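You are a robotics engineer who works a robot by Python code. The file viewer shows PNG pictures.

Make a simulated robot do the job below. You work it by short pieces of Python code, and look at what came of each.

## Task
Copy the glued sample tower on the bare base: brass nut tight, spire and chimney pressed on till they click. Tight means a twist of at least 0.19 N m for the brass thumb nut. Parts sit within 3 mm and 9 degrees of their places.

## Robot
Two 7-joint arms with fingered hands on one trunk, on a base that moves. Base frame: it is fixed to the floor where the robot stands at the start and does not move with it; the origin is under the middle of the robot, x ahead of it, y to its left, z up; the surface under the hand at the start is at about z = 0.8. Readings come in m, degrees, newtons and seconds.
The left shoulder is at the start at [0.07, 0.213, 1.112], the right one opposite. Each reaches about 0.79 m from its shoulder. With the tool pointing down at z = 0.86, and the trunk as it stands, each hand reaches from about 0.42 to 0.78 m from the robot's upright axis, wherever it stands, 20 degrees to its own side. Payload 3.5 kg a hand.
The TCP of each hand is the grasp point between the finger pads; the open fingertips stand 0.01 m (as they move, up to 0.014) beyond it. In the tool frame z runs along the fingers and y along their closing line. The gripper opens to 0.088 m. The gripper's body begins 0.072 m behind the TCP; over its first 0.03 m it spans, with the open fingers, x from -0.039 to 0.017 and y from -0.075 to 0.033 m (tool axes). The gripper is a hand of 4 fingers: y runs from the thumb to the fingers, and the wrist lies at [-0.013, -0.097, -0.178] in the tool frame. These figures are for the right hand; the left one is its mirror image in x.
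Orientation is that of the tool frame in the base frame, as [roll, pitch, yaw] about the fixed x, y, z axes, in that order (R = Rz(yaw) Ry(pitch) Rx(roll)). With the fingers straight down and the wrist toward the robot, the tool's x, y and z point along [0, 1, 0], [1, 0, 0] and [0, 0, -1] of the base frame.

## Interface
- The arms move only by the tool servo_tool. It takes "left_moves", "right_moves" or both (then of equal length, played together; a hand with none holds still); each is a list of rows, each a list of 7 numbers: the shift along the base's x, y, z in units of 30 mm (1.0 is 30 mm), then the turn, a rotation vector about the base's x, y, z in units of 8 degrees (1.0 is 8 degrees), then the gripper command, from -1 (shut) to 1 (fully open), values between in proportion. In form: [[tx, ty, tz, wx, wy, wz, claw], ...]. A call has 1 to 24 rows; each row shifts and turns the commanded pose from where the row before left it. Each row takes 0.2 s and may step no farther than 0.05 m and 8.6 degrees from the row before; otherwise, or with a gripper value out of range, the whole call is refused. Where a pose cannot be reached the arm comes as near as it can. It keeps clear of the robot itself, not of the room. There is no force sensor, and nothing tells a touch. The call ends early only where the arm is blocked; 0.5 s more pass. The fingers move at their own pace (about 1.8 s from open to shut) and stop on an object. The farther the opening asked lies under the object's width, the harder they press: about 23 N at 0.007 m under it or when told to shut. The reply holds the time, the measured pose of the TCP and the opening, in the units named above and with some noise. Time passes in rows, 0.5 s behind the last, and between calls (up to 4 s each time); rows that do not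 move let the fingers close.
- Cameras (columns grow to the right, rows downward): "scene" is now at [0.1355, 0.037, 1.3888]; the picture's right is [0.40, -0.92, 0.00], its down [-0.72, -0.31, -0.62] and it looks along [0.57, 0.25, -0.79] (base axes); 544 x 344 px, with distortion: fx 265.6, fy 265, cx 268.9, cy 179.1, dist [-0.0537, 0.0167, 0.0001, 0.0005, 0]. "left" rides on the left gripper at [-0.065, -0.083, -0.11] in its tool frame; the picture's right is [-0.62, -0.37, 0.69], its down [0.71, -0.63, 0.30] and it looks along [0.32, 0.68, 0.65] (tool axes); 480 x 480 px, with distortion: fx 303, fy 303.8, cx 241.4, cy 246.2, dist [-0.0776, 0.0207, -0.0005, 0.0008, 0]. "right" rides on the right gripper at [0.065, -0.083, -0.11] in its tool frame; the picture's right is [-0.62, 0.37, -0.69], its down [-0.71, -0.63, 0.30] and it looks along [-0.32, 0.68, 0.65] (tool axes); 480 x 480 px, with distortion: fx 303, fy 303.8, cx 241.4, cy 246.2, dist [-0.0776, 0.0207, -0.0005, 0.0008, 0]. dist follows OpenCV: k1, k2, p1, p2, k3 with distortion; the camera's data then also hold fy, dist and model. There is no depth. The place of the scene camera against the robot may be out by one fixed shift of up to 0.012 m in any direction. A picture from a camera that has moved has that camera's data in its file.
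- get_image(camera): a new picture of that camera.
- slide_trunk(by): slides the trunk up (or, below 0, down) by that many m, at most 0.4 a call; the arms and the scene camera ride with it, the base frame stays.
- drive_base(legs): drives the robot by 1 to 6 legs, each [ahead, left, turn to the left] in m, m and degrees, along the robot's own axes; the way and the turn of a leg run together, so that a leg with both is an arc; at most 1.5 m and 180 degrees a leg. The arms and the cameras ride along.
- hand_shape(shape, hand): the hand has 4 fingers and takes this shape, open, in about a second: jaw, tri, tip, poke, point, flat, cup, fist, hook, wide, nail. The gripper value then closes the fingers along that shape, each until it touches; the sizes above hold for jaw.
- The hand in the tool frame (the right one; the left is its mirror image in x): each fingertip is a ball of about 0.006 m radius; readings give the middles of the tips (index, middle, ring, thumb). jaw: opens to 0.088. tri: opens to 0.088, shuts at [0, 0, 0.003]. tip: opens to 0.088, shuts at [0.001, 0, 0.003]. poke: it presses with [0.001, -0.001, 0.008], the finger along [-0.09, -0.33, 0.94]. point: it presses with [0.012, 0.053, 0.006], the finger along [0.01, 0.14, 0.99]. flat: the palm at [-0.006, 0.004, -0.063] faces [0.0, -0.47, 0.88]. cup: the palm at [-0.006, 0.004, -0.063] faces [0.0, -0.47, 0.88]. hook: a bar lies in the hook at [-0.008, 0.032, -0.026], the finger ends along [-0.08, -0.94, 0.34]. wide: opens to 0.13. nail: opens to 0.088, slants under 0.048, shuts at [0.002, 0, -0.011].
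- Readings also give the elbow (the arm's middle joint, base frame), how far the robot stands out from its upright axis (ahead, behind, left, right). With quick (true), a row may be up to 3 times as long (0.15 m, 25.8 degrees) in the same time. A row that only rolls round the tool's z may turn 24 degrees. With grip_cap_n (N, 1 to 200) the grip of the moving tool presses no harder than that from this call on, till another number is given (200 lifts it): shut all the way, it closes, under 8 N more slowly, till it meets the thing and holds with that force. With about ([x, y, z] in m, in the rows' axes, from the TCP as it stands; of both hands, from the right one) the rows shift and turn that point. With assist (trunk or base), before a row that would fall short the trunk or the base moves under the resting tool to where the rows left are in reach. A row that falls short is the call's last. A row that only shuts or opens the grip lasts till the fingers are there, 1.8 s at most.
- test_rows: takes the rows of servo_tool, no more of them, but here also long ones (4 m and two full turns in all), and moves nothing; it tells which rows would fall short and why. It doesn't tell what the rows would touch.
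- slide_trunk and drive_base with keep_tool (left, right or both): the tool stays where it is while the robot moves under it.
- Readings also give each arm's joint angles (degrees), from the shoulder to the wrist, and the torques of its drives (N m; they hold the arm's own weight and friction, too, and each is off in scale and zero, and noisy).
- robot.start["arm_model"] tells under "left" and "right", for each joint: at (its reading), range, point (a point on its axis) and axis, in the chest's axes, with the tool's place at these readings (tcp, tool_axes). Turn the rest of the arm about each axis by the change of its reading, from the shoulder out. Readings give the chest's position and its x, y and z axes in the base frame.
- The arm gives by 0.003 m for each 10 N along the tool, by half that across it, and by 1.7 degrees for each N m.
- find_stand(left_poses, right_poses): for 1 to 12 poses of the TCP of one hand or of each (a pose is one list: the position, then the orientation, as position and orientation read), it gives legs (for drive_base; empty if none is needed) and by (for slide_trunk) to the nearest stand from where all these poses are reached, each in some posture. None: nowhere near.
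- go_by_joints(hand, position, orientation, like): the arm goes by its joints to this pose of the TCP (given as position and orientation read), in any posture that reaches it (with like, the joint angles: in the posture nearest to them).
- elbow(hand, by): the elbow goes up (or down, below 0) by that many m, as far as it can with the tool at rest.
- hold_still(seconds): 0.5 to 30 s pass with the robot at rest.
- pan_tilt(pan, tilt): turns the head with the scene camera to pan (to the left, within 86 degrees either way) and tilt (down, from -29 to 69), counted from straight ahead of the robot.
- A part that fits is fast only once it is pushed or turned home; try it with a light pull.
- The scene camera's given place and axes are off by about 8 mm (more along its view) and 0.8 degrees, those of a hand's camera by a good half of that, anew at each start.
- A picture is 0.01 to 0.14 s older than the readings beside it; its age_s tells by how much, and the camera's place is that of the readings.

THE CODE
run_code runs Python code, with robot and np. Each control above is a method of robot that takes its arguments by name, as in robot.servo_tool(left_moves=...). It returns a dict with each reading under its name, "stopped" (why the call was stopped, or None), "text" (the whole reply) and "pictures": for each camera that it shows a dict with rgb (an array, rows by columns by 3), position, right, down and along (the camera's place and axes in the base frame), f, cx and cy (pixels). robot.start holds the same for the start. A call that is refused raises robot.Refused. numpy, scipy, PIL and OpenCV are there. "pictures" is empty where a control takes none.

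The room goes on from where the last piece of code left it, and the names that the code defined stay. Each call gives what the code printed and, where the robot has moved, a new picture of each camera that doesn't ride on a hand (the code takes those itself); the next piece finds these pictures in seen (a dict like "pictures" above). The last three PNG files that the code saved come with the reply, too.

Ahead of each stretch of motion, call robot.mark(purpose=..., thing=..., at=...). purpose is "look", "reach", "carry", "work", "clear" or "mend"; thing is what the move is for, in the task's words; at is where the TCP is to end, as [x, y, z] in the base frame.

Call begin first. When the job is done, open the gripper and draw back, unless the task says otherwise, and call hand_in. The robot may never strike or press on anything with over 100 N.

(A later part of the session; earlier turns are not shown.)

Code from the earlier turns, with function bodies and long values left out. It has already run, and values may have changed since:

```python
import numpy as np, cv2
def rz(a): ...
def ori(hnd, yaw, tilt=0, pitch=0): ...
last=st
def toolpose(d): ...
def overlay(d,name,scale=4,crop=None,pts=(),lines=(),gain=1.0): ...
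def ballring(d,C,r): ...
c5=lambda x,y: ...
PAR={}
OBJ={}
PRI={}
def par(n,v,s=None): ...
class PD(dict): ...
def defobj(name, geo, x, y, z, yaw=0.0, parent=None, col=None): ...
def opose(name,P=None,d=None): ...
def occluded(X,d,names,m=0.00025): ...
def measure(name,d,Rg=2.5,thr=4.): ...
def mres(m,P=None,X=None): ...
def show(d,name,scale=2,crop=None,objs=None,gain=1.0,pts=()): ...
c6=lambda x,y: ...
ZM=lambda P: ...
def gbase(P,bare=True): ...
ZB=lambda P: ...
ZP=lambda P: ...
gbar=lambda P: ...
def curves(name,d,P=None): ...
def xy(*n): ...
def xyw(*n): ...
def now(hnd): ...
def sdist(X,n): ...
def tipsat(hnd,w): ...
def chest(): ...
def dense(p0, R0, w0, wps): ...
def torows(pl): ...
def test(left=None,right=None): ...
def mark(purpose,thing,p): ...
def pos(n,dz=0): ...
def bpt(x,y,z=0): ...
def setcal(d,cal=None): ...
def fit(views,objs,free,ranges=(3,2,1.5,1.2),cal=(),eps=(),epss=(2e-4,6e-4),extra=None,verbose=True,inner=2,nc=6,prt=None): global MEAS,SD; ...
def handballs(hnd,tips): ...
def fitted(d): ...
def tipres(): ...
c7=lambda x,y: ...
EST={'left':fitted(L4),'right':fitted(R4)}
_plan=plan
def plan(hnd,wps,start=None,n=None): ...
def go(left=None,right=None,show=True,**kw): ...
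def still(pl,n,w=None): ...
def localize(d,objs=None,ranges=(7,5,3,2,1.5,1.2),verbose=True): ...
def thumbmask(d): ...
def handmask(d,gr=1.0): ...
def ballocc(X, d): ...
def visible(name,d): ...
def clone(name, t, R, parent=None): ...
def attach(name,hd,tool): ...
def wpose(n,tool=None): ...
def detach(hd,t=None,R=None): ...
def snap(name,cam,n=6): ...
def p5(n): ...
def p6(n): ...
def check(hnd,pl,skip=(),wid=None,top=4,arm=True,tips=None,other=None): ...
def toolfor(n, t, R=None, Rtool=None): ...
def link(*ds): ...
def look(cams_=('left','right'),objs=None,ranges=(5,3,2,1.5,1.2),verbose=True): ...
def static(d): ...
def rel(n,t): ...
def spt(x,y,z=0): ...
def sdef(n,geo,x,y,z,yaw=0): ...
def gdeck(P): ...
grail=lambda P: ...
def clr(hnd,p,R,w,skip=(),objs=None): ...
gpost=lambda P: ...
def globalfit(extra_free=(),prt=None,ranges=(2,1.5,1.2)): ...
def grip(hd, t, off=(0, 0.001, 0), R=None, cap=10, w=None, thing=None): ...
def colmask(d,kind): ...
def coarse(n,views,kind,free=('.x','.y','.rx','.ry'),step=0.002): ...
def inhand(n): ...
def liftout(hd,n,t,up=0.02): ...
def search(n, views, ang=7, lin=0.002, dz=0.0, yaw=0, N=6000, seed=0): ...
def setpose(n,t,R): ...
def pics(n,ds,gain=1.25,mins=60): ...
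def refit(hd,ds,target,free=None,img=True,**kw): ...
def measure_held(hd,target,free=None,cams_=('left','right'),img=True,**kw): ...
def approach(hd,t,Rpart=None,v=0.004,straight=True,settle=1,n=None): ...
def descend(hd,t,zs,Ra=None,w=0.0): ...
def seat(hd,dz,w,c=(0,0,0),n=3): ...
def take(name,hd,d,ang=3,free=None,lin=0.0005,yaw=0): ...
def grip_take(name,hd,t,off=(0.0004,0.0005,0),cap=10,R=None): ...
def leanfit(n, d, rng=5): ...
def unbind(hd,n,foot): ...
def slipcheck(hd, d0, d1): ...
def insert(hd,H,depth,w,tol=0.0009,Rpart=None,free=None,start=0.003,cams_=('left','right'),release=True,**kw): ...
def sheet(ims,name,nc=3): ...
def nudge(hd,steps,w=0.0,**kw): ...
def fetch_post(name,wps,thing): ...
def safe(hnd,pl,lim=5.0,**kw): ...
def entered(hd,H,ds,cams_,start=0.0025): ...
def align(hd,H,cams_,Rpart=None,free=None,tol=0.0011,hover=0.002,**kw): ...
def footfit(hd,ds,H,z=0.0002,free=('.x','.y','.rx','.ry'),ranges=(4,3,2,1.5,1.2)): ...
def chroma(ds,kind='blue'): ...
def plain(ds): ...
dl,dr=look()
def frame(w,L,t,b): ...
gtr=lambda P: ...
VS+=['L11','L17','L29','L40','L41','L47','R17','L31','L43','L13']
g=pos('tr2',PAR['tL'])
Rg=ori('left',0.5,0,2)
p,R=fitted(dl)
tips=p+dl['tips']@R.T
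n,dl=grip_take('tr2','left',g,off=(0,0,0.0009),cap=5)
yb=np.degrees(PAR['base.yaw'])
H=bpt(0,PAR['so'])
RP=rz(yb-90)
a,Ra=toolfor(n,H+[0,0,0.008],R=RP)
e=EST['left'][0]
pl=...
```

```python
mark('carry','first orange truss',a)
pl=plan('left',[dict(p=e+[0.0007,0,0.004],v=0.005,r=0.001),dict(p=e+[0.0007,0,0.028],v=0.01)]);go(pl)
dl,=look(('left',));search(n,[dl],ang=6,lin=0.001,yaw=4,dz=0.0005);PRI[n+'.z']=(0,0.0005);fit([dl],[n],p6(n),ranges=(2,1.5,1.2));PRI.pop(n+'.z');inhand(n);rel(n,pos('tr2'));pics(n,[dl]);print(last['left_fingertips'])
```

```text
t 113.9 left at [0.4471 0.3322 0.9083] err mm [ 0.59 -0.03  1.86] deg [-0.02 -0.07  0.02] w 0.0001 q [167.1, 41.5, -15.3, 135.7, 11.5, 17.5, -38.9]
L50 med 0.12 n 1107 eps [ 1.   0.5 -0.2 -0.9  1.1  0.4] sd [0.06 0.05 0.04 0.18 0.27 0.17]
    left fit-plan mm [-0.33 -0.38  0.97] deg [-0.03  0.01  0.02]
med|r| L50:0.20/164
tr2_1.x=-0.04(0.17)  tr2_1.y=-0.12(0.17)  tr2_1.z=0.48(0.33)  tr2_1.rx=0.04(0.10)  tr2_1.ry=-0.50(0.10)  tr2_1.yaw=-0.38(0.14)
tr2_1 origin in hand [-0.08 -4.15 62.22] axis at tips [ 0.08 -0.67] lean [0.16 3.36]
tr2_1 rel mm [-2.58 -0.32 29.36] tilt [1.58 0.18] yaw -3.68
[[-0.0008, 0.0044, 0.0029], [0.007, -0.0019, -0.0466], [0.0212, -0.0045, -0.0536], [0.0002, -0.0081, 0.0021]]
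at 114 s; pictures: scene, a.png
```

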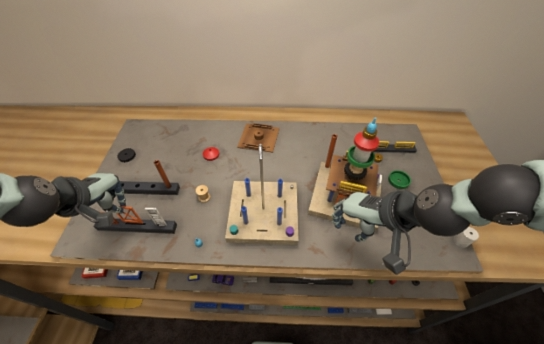

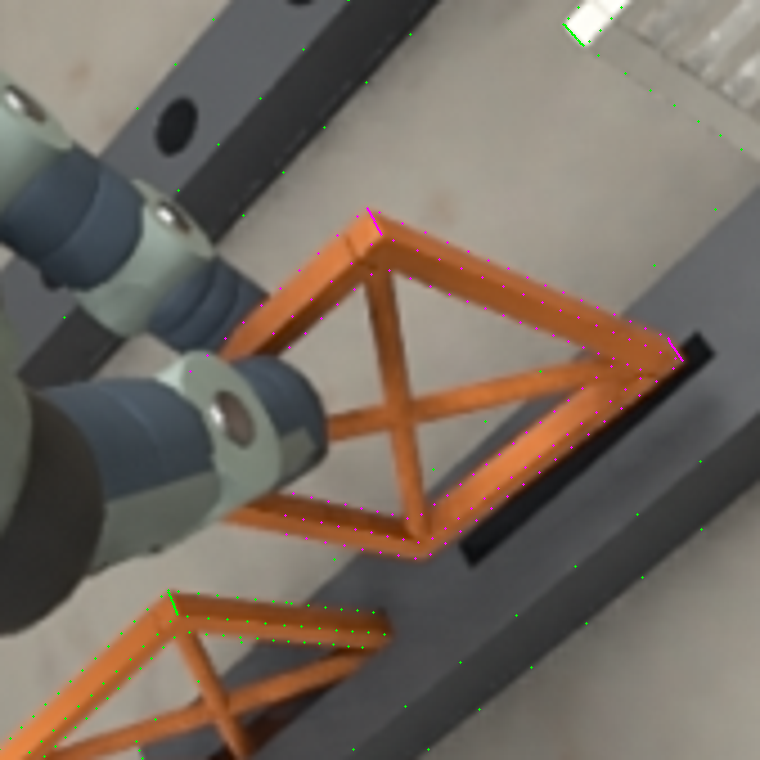

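```python
import inspect
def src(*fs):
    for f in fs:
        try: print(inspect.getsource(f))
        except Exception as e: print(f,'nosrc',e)
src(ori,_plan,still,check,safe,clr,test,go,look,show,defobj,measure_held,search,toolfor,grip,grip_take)
```

```text
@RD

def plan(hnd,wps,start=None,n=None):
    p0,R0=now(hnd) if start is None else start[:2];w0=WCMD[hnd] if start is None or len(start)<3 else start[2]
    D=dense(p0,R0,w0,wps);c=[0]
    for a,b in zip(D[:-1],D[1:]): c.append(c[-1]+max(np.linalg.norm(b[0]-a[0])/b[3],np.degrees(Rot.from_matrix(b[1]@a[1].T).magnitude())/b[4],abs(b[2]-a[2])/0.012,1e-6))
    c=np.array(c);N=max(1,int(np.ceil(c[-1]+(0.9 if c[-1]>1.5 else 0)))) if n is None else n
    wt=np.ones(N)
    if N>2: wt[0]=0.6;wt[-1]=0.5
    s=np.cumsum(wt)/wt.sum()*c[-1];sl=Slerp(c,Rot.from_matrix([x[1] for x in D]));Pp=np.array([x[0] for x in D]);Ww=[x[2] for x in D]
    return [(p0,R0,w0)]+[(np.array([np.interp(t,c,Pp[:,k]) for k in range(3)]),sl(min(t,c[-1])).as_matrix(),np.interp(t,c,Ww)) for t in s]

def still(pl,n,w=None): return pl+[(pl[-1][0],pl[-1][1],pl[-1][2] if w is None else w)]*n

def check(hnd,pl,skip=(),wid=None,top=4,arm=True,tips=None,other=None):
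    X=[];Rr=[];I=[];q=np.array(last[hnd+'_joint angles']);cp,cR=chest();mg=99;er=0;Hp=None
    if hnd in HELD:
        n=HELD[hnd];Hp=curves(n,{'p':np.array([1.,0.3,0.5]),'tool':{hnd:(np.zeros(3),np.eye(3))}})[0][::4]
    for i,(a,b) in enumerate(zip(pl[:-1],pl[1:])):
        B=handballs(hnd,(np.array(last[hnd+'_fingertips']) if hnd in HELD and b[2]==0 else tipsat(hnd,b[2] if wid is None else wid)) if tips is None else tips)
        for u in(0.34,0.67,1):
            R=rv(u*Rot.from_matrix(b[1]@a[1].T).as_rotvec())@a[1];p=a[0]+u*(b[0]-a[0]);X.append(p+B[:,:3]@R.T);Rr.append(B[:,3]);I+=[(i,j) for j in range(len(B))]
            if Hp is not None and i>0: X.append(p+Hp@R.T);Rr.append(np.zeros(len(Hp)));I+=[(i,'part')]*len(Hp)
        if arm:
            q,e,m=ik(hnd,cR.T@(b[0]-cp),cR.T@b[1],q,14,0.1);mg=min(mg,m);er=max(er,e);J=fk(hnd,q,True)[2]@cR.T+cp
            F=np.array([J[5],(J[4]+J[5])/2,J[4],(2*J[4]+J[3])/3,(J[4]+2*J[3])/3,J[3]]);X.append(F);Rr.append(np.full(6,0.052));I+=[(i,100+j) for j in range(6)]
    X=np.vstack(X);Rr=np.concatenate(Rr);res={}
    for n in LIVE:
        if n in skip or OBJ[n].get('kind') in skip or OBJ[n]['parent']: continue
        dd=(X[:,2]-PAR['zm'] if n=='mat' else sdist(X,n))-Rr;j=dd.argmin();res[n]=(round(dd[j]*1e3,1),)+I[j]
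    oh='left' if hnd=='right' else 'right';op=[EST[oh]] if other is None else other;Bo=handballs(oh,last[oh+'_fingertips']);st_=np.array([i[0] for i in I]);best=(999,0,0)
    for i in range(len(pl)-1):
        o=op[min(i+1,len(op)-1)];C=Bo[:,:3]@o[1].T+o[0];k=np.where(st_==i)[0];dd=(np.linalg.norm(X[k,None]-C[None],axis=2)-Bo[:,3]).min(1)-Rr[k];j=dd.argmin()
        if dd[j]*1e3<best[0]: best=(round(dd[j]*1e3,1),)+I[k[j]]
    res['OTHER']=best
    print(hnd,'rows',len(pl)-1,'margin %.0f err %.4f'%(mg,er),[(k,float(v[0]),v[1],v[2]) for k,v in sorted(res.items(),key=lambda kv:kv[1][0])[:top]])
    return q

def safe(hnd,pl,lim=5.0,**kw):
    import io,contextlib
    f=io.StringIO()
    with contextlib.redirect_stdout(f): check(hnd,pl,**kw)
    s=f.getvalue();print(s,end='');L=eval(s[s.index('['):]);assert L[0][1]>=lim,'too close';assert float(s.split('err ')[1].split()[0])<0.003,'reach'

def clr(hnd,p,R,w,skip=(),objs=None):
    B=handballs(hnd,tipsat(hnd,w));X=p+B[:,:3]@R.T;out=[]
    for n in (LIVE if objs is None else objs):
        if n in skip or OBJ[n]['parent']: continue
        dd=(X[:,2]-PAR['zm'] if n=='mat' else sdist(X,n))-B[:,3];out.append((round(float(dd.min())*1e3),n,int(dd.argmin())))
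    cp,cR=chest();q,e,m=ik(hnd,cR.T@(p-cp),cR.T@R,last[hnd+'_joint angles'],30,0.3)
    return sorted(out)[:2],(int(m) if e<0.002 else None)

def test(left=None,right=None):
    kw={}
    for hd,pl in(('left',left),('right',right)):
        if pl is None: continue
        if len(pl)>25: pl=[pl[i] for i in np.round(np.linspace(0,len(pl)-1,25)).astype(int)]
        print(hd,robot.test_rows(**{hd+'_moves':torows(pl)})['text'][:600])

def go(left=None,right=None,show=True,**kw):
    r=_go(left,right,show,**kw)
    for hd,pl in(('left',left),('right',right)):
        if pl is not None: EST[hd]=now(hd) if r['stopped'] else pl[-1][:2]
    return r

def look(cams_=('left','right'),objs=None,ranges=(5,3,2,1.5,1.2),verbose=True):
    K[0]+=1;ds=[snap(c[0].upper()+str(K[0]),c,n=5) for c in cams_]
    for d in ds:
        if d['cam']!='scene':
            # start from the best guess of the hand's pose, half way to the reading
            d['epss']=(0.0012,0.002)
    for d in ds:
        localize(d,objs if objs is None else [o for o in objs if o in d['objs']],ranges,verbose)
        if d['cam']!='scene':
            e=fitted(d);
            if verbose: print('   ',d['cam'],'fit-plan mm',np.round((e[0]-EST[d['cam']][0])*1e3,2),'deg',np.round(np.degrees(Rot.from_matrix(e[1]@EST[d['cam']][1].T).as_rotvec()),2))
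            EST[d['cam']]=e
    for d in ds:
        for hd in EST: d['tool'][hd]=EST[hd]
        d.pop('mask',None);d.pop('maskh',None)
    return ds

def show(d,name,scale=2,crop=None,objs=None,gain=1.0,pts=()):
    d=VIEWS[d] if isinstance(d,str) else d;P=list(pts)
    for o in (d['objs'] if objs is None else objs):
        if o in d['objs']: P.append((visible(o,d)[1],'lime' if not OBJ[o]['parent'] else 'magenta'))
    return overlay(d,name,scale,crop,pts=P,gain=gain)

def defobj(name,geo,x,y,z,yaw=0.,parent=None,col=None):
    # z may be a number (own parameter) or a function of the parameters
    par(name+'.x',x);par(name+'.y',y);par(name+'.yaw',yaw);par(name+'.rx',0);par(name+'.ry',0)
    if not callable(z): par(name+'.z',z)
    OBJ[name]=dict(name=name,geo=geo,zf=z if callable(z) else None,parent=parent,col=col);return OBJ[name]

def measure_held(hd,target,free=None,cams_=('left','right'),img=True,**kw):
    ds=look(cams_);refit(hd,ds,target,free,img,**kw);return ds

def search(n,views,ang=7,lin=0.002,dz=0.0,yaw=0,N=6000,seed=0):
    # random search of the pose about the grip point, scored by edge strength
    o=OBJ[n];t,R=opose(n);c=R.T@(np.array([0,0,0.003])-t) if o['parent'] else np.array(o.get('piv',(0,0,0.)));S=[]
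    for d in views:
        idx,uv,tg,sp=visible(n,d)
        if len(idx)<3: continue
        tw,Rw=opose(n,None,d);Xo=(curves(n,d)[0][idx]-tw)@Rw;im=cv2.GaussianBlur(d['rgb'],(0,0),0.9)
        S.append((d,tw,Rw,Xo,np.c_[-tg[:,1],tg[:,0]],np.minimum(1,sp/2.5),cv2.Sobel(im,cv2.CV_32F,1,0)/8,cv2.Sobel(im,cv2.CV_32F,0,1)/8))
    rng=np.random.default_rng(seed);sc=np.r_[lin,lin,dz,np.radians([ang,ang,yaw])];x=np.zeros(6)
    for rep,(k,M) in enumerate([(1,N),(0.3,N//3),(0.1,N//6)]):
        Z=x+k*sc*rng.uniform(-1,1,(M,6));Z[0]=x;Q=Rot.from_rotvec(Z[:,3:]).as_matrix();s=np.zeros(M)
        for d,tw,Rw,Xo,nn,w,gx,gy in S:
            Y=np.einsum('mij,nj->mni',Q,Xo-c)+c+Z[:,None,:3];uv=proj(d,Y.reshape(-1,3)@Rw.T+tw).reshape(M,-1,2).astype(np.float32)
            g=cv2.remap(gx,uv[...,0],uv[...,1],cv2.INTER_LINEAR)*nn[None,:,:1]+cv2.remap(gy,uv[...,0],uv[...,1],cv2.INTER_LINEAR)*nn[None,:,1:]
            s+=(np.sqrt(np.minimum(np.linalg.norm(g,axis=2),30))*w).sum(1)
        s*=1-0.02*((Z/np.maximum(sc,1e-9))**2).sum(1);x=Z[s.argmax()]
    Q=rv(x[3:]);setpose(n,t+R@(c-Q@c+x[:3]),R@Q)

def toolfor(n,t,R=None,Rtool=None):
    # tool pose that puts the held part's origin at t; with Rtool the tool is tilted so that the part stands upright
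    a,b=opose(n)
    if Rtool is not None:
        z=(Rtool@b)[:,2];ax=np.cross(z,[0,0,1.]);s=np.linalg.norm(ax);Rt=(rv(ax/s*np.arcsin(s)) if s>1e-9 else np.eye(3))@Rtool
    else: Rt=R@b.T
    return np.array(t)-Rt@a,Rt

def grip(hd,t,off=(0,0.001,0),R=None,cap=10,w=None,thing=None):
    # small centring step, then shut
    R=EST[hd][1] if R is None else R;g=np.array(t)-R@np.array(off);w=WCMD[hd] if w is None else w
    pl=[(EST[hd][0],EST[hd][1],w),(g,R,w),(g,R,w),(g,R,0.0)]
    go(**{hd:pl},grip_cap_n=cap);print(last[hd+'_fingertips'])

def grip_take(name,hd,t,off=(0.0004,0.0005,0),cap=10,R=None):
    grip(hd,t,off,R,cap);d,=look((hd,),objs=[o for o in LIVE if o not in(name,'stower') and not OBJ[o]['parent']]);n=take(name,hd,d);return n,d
at 114 s; pictures: none, as the robot has not moved
```

```python
ds=look(('left','right','scene'))
show(ds[0],'a.png',2,objs=[n],gain=1.2);show(ds[1],'b.png',2,objs=[],gain=1.2);show(ds[2],'c.png',2.5,objs=[],gain=1.2)
print(PAR['so'],PAR['lo']);inhand(n);print(wpose(n))
```

```text
L51 med 0.12 n 1108 eps [ 1.   0.5 -0.2 -0.9  1.1  0.4] sd [0.06 0.05 0.04 0.18 0.27 0.17]
    left fit-plan mm [ 0. -0.  0.] deg [0. 0. 0.]
R51 med 0.19 n 2404 eps [ 0.9  0.5 -0.3  0.5 -0.4 -1.8] sd [0.07 0.07 0.05 0.21 0.21 0.14]
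    right fit-plan mm [-0.12 -0.13 -0.01] deg [ 0.03 -0.01  0.01]
S51 med 0.21 n 3925 eps [-0.3 -0.3 -0.1 -0.5  0.2 -0.4] sd [0.25 0.37 0.18 0.53 0.36 0.23]
0.05092763210763663 0.05793294483900567
tr2_1 origin in hand [-0.08 -4.15 62.22] axis at tips [ 0.08 -0.67] lean [0.16 3.36]
(array([0.4439, 0.3317, 0.8451]), array([[ 0.9976,  0.0641,  0.0275],
       [-0.0642,  0.9979,  0.0031],
       [-0.0273, -0.0048,  0.9996]]))
at 114 s; pictures: a.png, b.png, c.png
```

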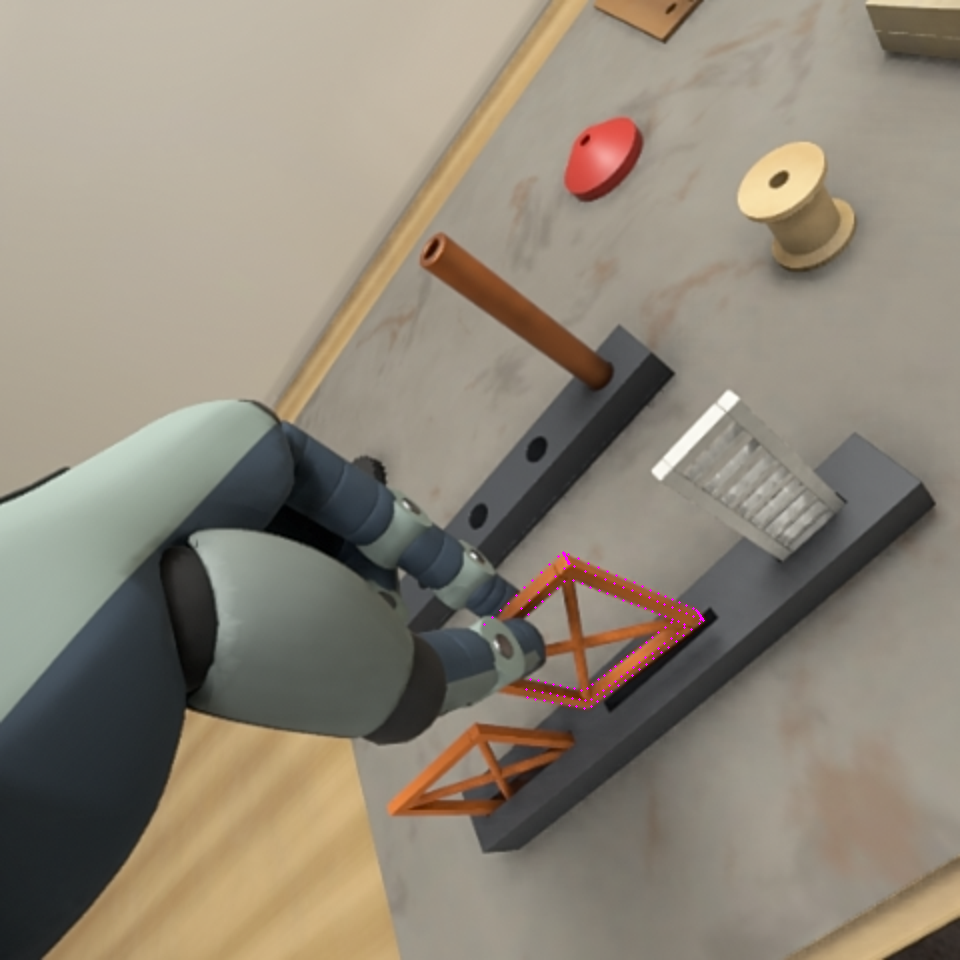

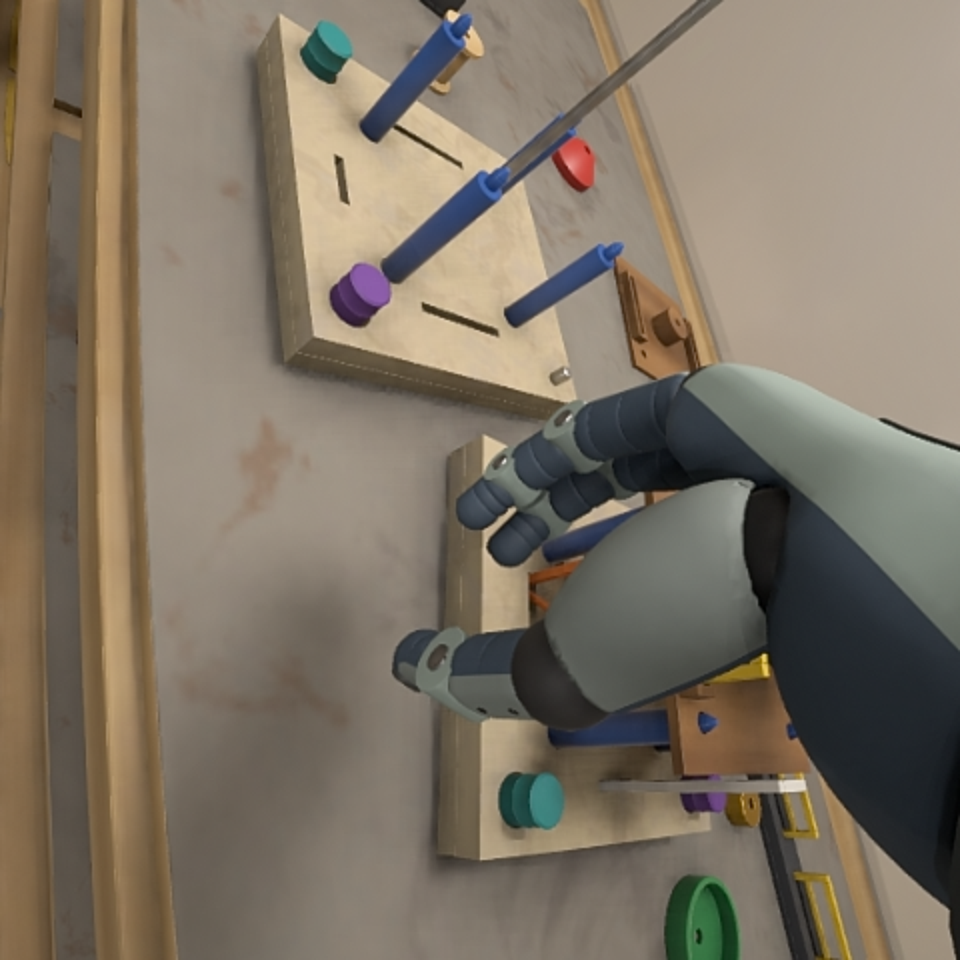

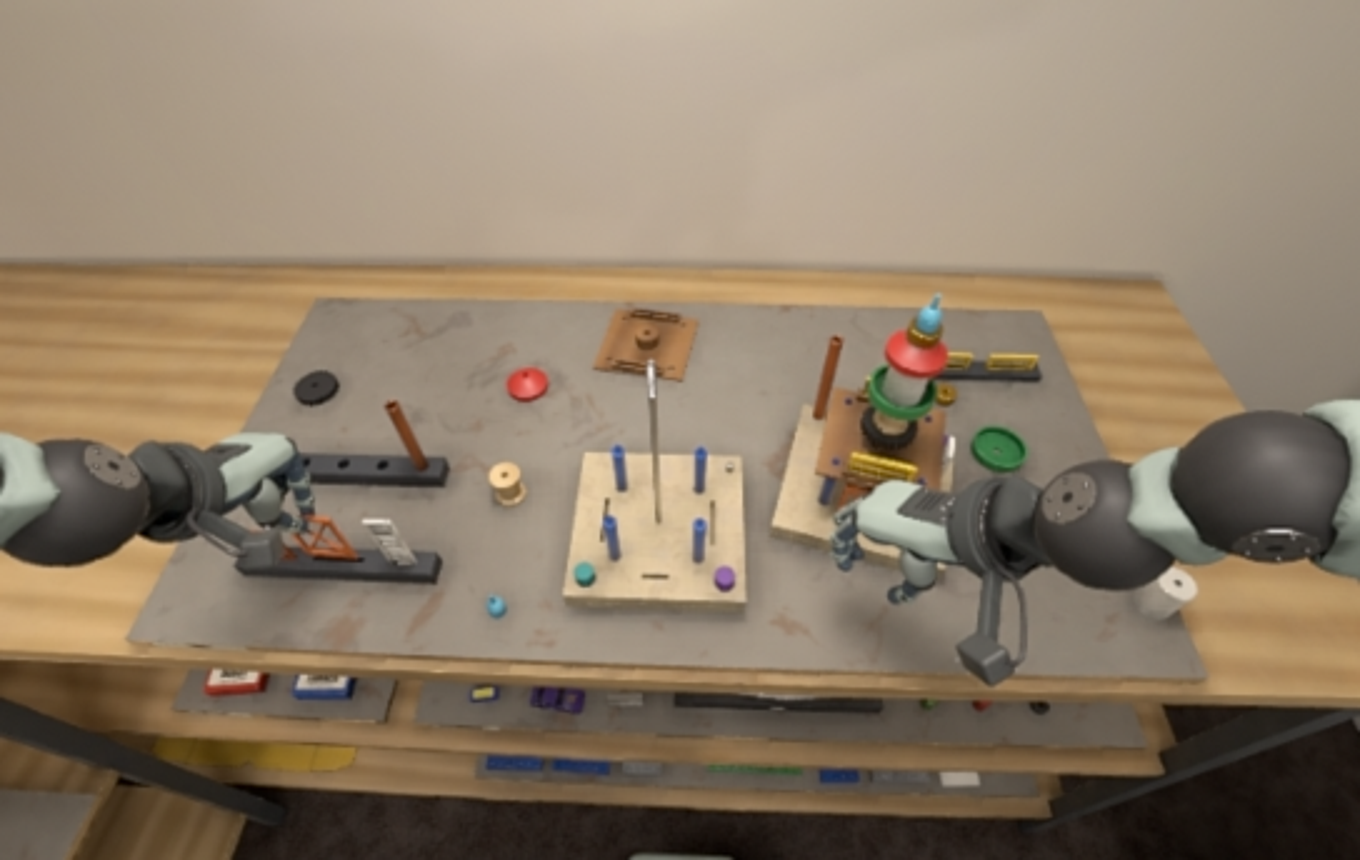

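```python
yb=np.degrees(PAR['base.yaw']);H=bpt(0,PAR['so']);RP=rz(yb-90)
a,Ra=toolfor(n,H+[0,0,0.008],R=RP);print(H,a,np.round(Ra,3))
e=EST['left'][0]
pl=plan('left',[dict(p=[0.460,0.328,0.968],v=0.03,r=0.035),dict(p=[0.495,0.25,0.98],R=ori('left',-40,0,2),v=0.04),dict(p=a+[0,0.04,0.04],R=Ra,v=0.04),dict(p=a+[0,0.003,0.018],v=0.02,r=0.01),dict(p=a,v=0.009)])
pl=still(pl,1)
check('left',pl,top=8);test(left=pl)
```

```text
[0.498  0.0877 0.8358] [0.498  0.0872 0.9061] [[ 0.997  0.077  0.007]
 [ 0.078 -0.995 -0.058]
 [ 0.003  0.059 -0.998]]
left rows 19 margin 0 err 0.0000 [('base', 8.0, 17, 'part'), ('p3_4', 12.0, 17, 'part'), ('p4_2', 12.0, 17, 'part'), ('lad', 12.7, 3, 'part'), ('rod', 20.1, 17, 15), ('tr1', 21.2, 1, 'part'), ('teal_2', 30.2, 16, 'part'), ('mat', 31.8, 17, 'part')]
left every row is in reach
left fingertips at the last pose, as now bent (base frame): [[0.427, 0.268, 0.902], [0.43, 0.28, 0.952], [0.441, 0.289, 0.959], [0.423, 0.279, 0.903]]
at 114 s; pictures: scene
```

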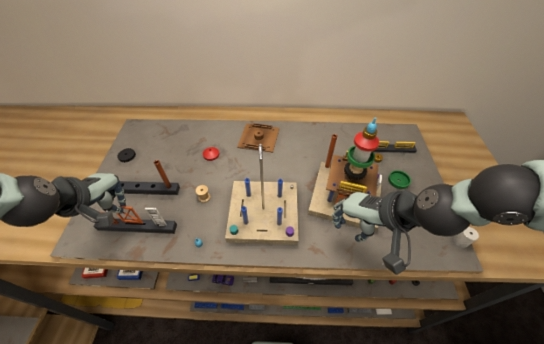

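```python
mark('carry','first orange truss',a-[0,0,0.019])
go(left=pl)
ds=measure_held('left',H,free=('.x','.y','.z','.rx','.ry','.yaw'),ang=4,lin=0.001,yaw=5)
```

```text
t 118.7 left at [0.4994 0.0884 0.9055] err mm [ 1.42  1.26 -0.56] deg [-0.21 -0.08  0.08] w 0.0 q [134.3, 14.8, 9.1, 105.2, -26.9, -26.5, -77.0]
L52 med 0.18 n 1628 eps [ 0.9 -0.3  0.  -0.6  2.7 -0.9] sd [0.09 0.05 0.05 0.23 0.34 0.15]
    left fit-plan mm [ 0.43  1.49 -1.48] deg [-0.11  0.05  0.09]
R52 med 0.21 n 2364 eps [ 0.2 -0.1 -0.  -0.6 -0.6  0.4] sd [0.07 0.08 0.05 0.22 0.21 0.15]
    right fit-plan mm [ 0.16 -0.63 -0.17] deg [0.04 0.02 0.01]
med|r| L52:0.18/149 R52:0.22/153
tr2_1.x=-0.15(0.05)  tr2_1.y=-1.15(0.07)  tr2_1.z=0.19(0.04)  tr2_1.rx=-0.61(0.09)  tr2_1.ry=-0.01(0.08)  tr2_1.yaw=-0.52(0.12)
tr2_1 origin in hand [-0.4  -3.5  62.08] axis at tips [-0.3  -0.46] lean [0.1  2.94]
tr2_1 rel mm [0.11 0.71 6.7 ] tilt [-0.04  0.52] yaw -89.20
[[-0.0014, 0.0055, 0.0032], [0.007, -0.0019, -0.0466], [0.0212, -0.0045, -0.0536], [-0.0004, -0.0077, 0.0037]]
at 119 s; pictures: scene, a.png, b.png
```

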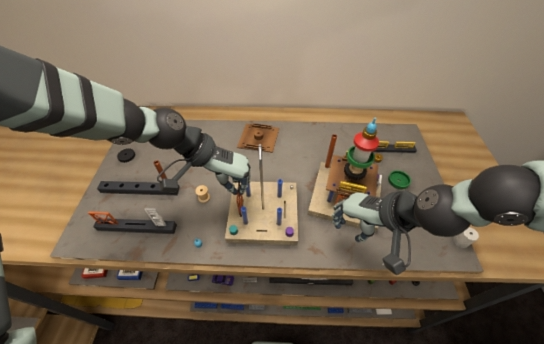

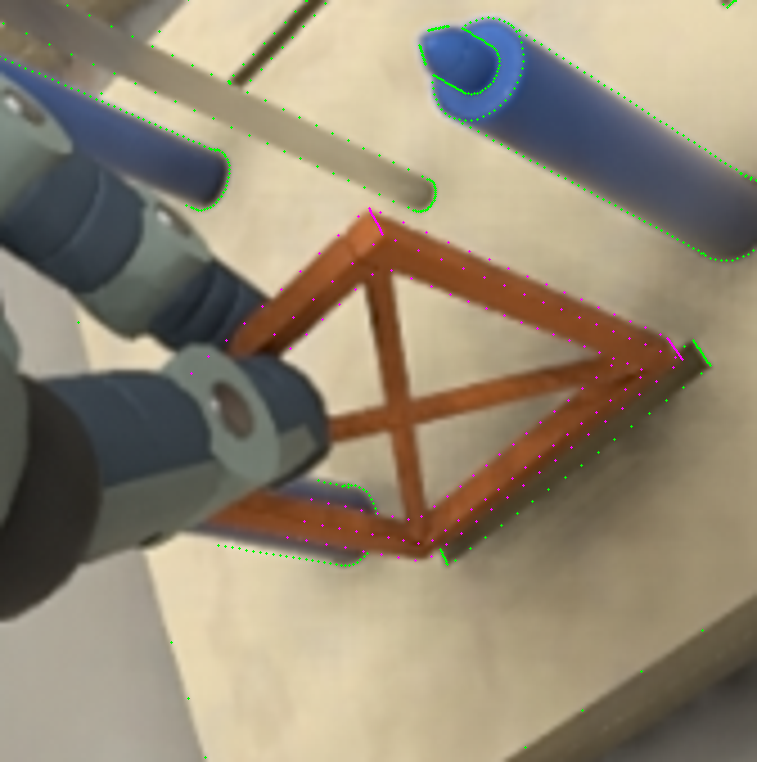

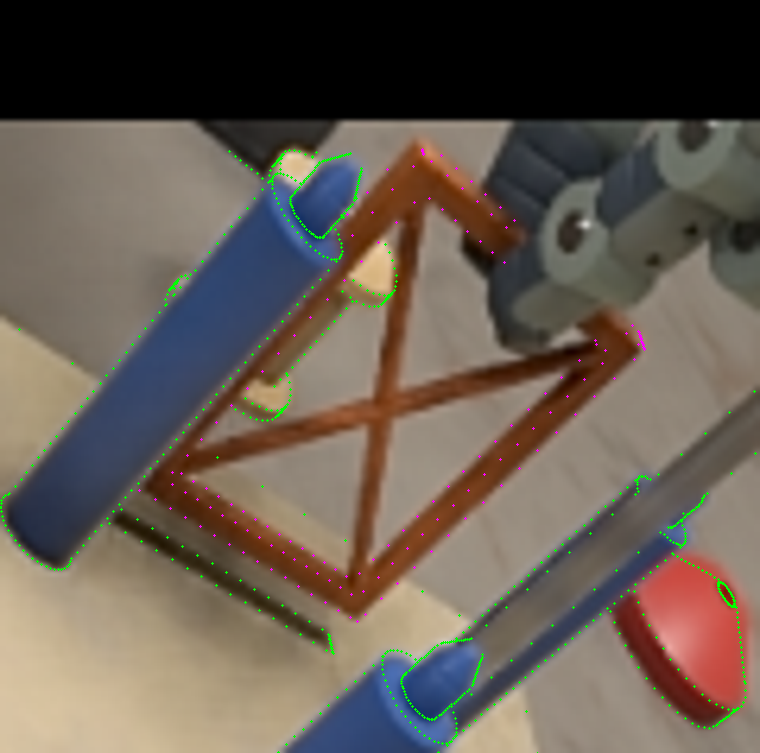

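```python
F6=('.x','.y','.z','.rx','.ry','.yaw')
approach('left',H+[0,0,0.002],Rpart=RP,n=2)
ds=measure_held('left',H,free=F6,ang=1.5,lin=0.0005,yaw=1)
```

```text
t 119.4 left at [0.499  0.0874 0.9011] err mm [ 0.62 -0.03  1.17] deg [-0.11 -0.09 -0.01] w 0.0 q [133.8, 14.2, 9.2, 104.7, -26.7, -26.7, -77.2]
L53 med 0.18 n 1582 eps [-0.2  0.3 -1.   0.   3.1 -0.1] sd [0.08 0.05 0.05 0.23 0.33 0.15]
    left fit-plan mm [0.29 0.91 1.48] deg [ 0.    0.04 -0.07]
R53 med 0.21 n 2359 eps [ 0.1 -0.1 -0.2 -0.4 -0.5  0.5] sd [0.07 0.08 0.05 0.22 0.21 0.14]
    right fit-plan mm [ 0.04 -0.13 -0.03] deg [0.01 0.   0.01]
med|r| L53:0.17/149 R53:0.22/165
tr2_1.x=0.50(0.05)  tr2_1.y=0.14(0.07)  tr2_1.z=0.07(0.05)  tr2_1.rx=0.03(0.09)  tr2_1.ry=-0.39(0.08)  tr2_1.yaw=-0.28(0.12)
tr2_1 origin in hand [-0.44 -3.55 62.  ] axis at tips [-0.33 -0.47] lean [0.1  2.99]
tr2_1 rel mm [0.2  0.97 3.55] tilt [ 0.04 -0.05] yaw -89.84
[[-0.0014, 0.0055, 0.0032], [0.007, -0.0019, -0.0466], [0.0212, -0.0045, -0.0536], [-0.0004, -0.0077, 0.0037]]
at 119 s; pictures: scene, a.png, b.png
```

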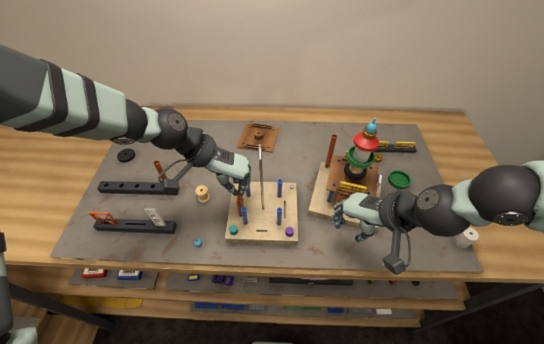

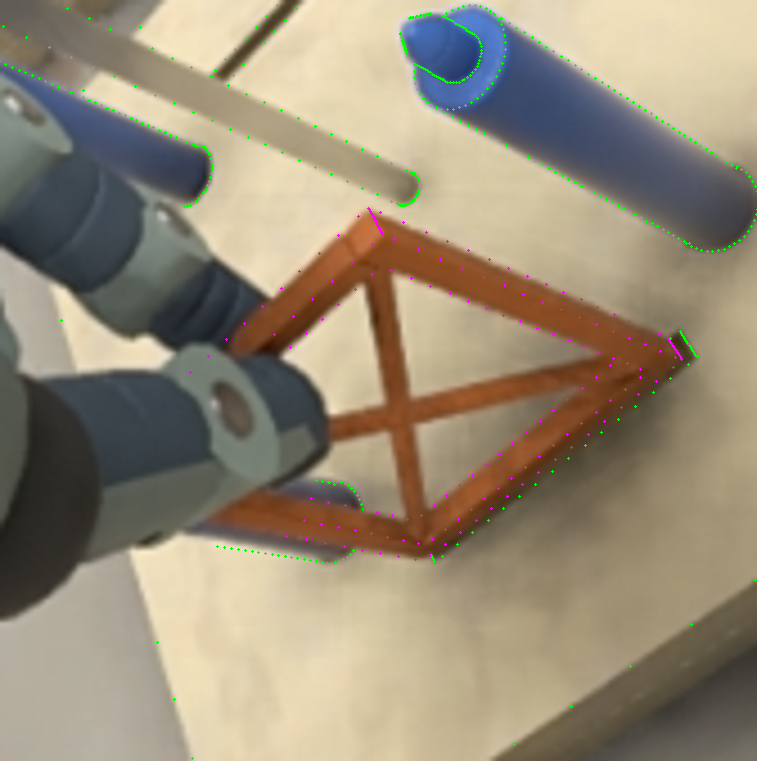

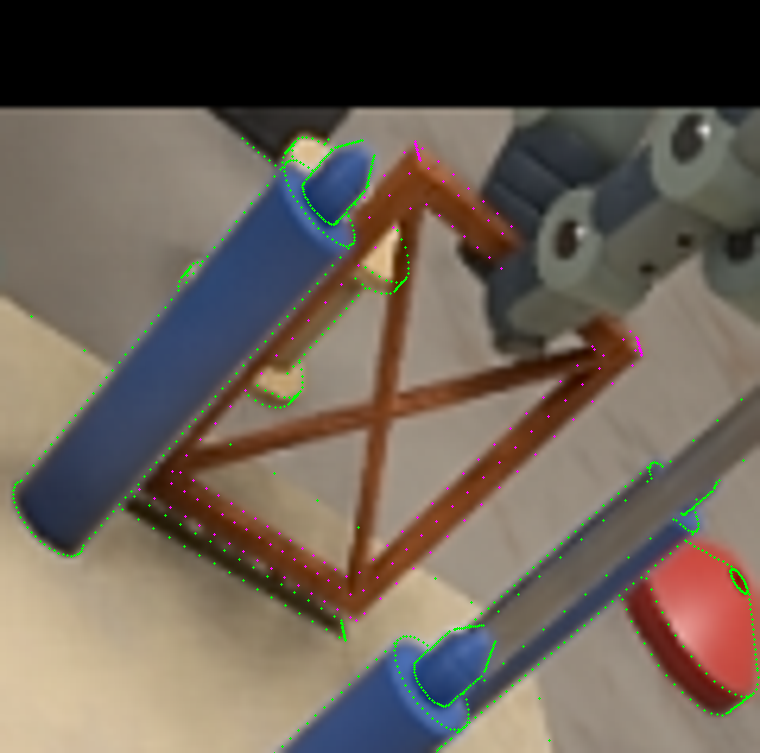

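```python
approach('left',H+[0,0,0.0012],straight=False,n=2)
ds=measure_held('left',H,free=F6,ang=0.7,lin=0.0003,yaw=0.5)
```

```text
t 120.2 left at [0.4988 0.0857 0.8995] err mm [ 0.43 -1.64  0.48] deg [-0.02 -0.11  0.09] w 0.0 q [133.5, 14.0, 9.4, 104.9, -26.7, -26.1, -77.2]
L54 med 0.18 n 1567 eps [ 1.   0.2 -0.6  1.4  1.8 -0.4] sd [0.08 0.05 0.05 0.23 0.33 0.15]
    left fit-plan mm [-0.67 -0.88 -0.06] deg [-0.01  0.    0.02]
R54 med 0.21 n 2353 eps [ 0.2 -0.1 -0.1 -0.5 -0.6  0.4] sd [0.07 0.08 0.05 0.22 0.21 0.15]
    right fit-plan mm [-0.05  0.14  0.08] deg [-0.01 -0.   -0.  ]
med|r| L54:0.18/146 R54:0.31/169
tr2_1.x=-0.18(0.05)  tr2_1.y=-0.12(0.07)  tr2_1.z=-0.12(0.05)  tr2_1.rx=-0.16(0.10)  tr2_1.ry=0.13(0.08)  tr2_1.yaw=0.23(0.12)
tr2_1 origin in hand [-0.38 -3.48 62.12] axis at tips [-0.27 -0.45] lean [0.11 2.93]
tr2_1 rel mm [-0.61 -0.96  1.02] tilt [0.05 0.01] yaw -89.63
[[-0.0014, 0.0055, 0.0032], [0.007, -0.0019, -0.0466], [0.0212, -0.0045, -0.0536], [-0.0004, -0.0077, 0.0037]]
at 120 s; pictures: scene, a.png, b.png
```

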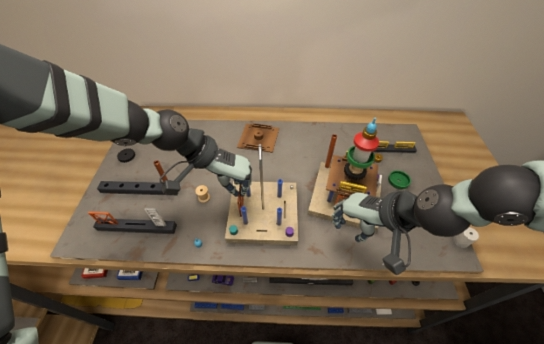

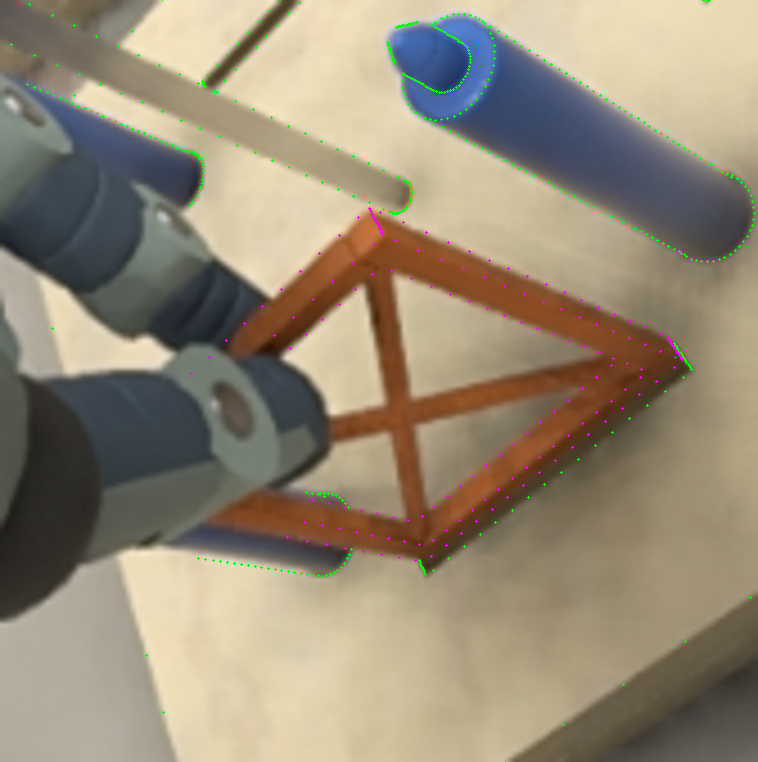

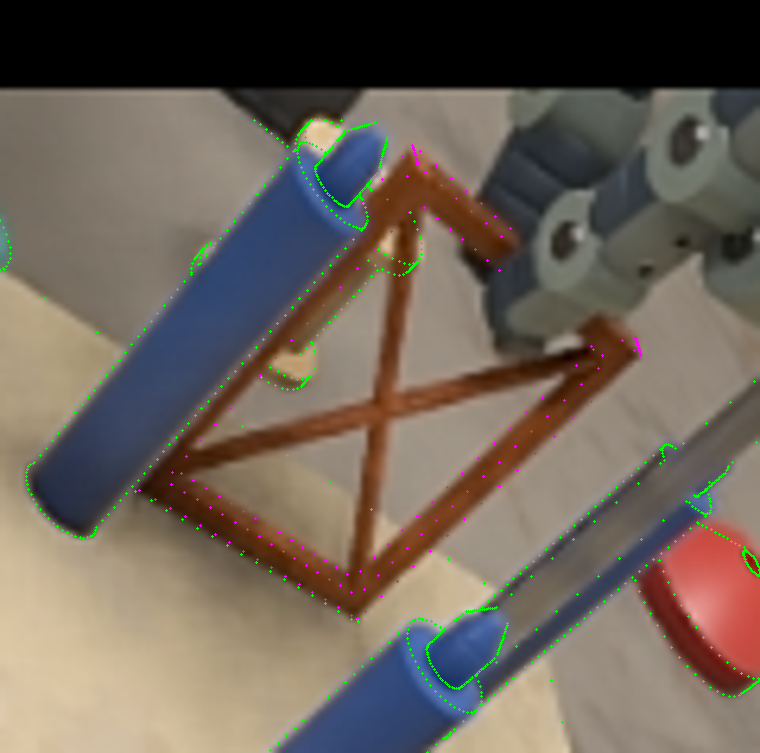

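```python
print(last['left_joint torques'])
d0=ds
nudge('left',[(0.5,0.8,0),(0,0,-0.6),(0,0,-1.2),(0,0,-1.4)])
ds=look();slipcheck('left',d0[0],ds[0]);rel(n,H);pics(n,ds);print(last['left_joint torques'])
```

```text
[18.67, -1.46, 2.35, -2.57, -0.59, 0.11, 0.0]
t 121.4 left at [0.4987 0.0861 0.8943] err mm [ 0.42 -1.13 -1.46] deg [-0.13 -0.05 -0.06] w 0.0 q [132.7, 14.0, 9.2, 104.5, -26.8, -25.9, -77.7]
L55 med 0.19 n 1540 eps [ 0.4  0.8 -0.8 -1.4  2.1 -0.7] sd [0.08 0.05 0.05 0.22 0.32 0.15]
    left fit-plan mm [ 0.35  0.32 -1.84] deg [-0.01  0.03 -0.02]
R55 med 0.20 n 2335 eps [ 0.1 -0.1 -0.1 -0.6 -0.5  0.4] sd [0.07 0.08 0.05 0.22 0.21 0.15]
    right fit-plan mm [ 0.01  0.03 -0.06] deg [-0.01 -0.   -0.  ]
slip px median 0.03 75% 0.07 n 87
tr2_1 rel mm [ 0.21  0.15 -4.01] tilt [0.08 0.03] yaw -89.64
[20.09, -0.45, 1.9, -2.13, -0.62, 0.15, -0.04]
at 121 s; pictures: scene, a.png, b.png
```

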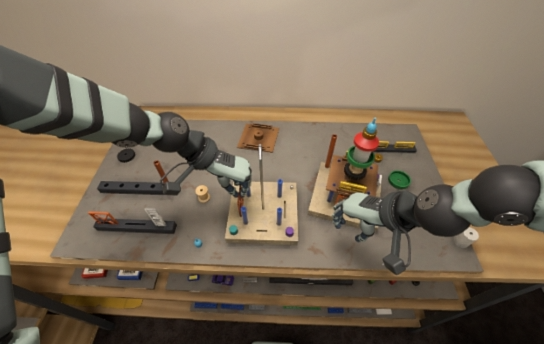

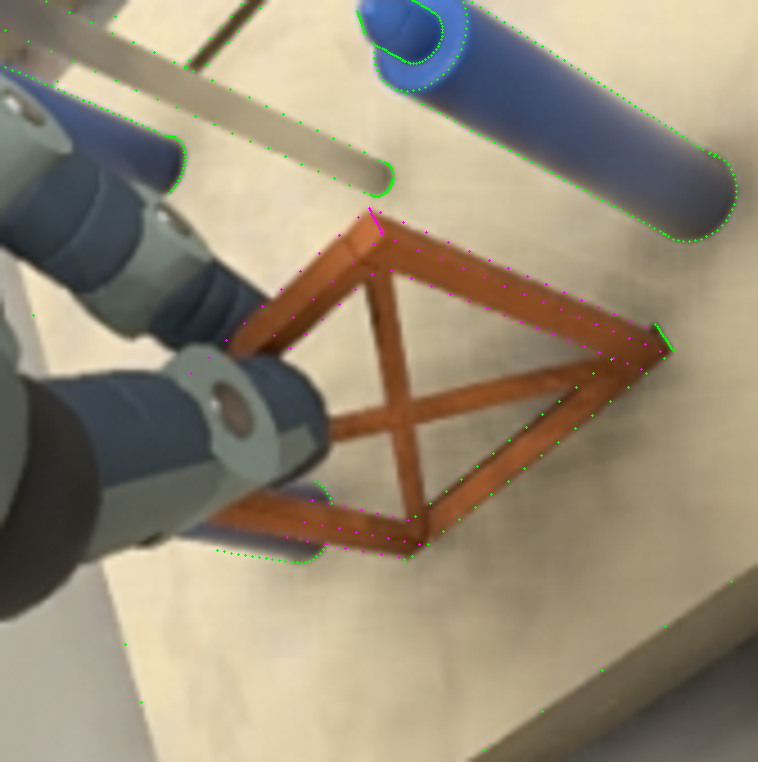

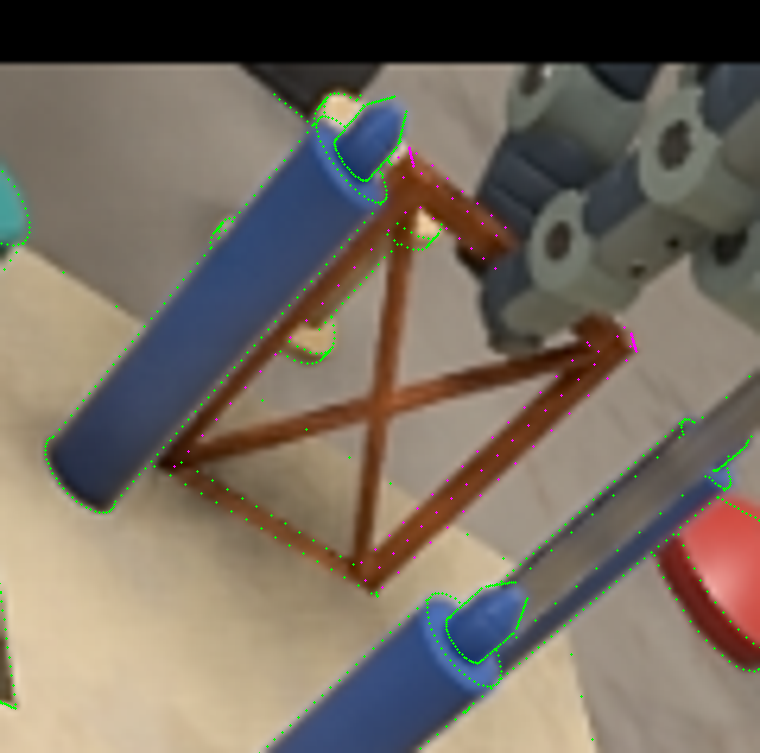

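```python
seat('left',0.0066,0.02,c=(-0.0001,-0.0001,0),n=2)
m=detach('left',H-[0,0,0.011],RP)
ds=look();fit(ds,[m],p6(m),ranges=(2,1.5,1.2));rel(m,H);pics(m,ds)
print(opose('tr1'),opose('lad'))
HR=bpt(0,-PAR['so'])
for tl in (15,20,25,30):
  for off in (0,0.008,0.015):
    print(tl,off,clr('left',HR+[off,0,0.051],ori('left',-90,tl),0.02,skip=('base',)),clr('left',HR+[off,0,0.075],ori('left',-90,tl),0.004,skip=('base',)),clr('left',pos('tr1',0.062)+[0,off,0],ori('left',0,tl),0.025,skip=('tr1',)))
```

```text
t 123.7 left at [0.4978 0.087  0.888 ] err mm [-0.69 -0.54  0.6 ] deg [-0.08 -0.15  0.08] w 0.019 q [131.8, 13.9, 9.1, 104.4, -26.9, -25.3, -78.1]
L56 med 0.21 n 1544 eps [-1.1  0.6 -0.4  0.2  4.1  0.1] sd [0.07 0.04 0.05 0.21 0.29 0.15]
    left fit-plan mm [-0.14  0.04  1.02] deg [ 0.07 -0.   -0.01]
R56 med 0.20 n 2409 eps [ 0.1 -0.2 -0.  -0.7 -0.4  0.3] sd [0.07 0.08 0.05 0.22 0.21 0.15]
    right fit-plan mm [-0.04  0.03  0.01] deg [-0.01 -0.01 -0.  ]
med|r| L56:0.17/84 R56:0.20/71
tr2_2.x=-0.32(0.13)  tr2_2.y=-0.39(0.11)  tr2_2.z=-0.90(0.06)  tr2_2.rx=-0.26(0.14)  tr2_2.ry=0.78(0.15)  tr2_2.yaw=-0.22(0.18)
tr2_2 rel mm [ -0.39   0.32 -11.9 ] tilt [ 0.26 -0.78] yaw -89.87
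(array([0.4461, 0.398 , 0.8157]), array([[ 1.    , -0.0062,  0.    ],
       [ 0.0062,  1.    ,  0.    ],
       [ 0.    ,  0.    ,  1.    ]])) (array([0.4469, 0.27  , 0.8157]), array([[ 1.    , -0.0081,  0.    ],
       [ 0.0081,  1.    ,  0.    ],
       [ 0.    ,  0.    ,  1.    ]]))
15 0 ([(3, 'rod', 48), (18, 'p1_2', 42)], 27) ([(3, 'rod', 48), (29, 'p2_2', 10)], 28) ([(38, 'rack2', 21), (57, 'mat', 21)], 26)
15 0.008 ([(10, 'rod', 48), (15, 'p1_2', 7)], 27) ([(10, 'rod', 48), (23, 'p1_2', 10)], 28) ([(38, 'rack2', 21), (57, 'mat', 21)], 27)
15 0.015 ([(9, 'p1_2', 8), (17, 'rod', 48)], 27) ([(17, 'p1_2', 10), (17, 'rod', 48)], 27) ([(38, 'rack2', 21), (57, 'mat', 21)], 27)
20 0 ([(11, 'rod', 48), (15, 'p1_2', 42)], 27) ([(11, 'rod', 48), (29, 'p2_2', 10)], 28) ([(38, 'rack2', 21), (57, 'mat', 21)], 27)
20 0.008 ([(14, 'p1_2', 7), (16, 'rod', 4)], 27) ([(19, 'rod', 48), (23, 'p1_2', 10)], 28) ([(38, 'rack2', 21), (57, 'mat', 21)], 27)
20 0.015 ([(8, 'p1_2', 7), (18, 'rod', 67)], 27) ([(17, 'p1_2', 9), (18, 'rod', 67)], 28) ([(38, 'rack2', 21), (57, 'mat', 21)], 27)
25 0 ([(12, 'p1_2', 42), (13, 'rod', 4)], 28) ([(17, 'rod', 3), (28, 'p2_2', 10)], 28) ([(38, 'rack2', 21), (57, 'mat', 21)], 27)
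25 0.008 ([(13, 'p1_2', 3), (17, 'rod', 4)], 27) ([(17, 'rod', 67), (22, 'p1_2', 8)], 28) ([(38, 'rack2', 21), (57, 'mat', 21)], 27)
25 0.015 ([(7, 'p1_2', 7), (18, 'rod', 67)], 27) ([(16, 'p1_2', 9), (18, 'rod', 67)], 28) ([(38, 'rack2', 21), (57, 'mat', 21)], 27)
30 0 ([(9, 'p1_2', 43), (13, 'rod', 4)], 28) ([(17, 'rod', 67), (28, 'p1_2', 7)], 29) ([(38, 'rack2', 21), (57, 'mat', 21)], 27)
30 0.008 ([(11, 'p1_2', 3), (18, 'rod', 4)], 27) ([(19, 'rod', 67), (22, 'p1_2', 8)], 28) ([(38, 'rack2', 21), (57, 'mat', 21)], 27)
30 0.015 ([(6, 'p1_2', 7), (21, 'rod', 67)], 27) ([(16, 'p1_2', 8), (21, 'rod', 67)], 28) ([(38, 'rack2', 21), (57, 'mat', 21)], 27)
at 124 s; pictures: scene, a.png, b.png
```

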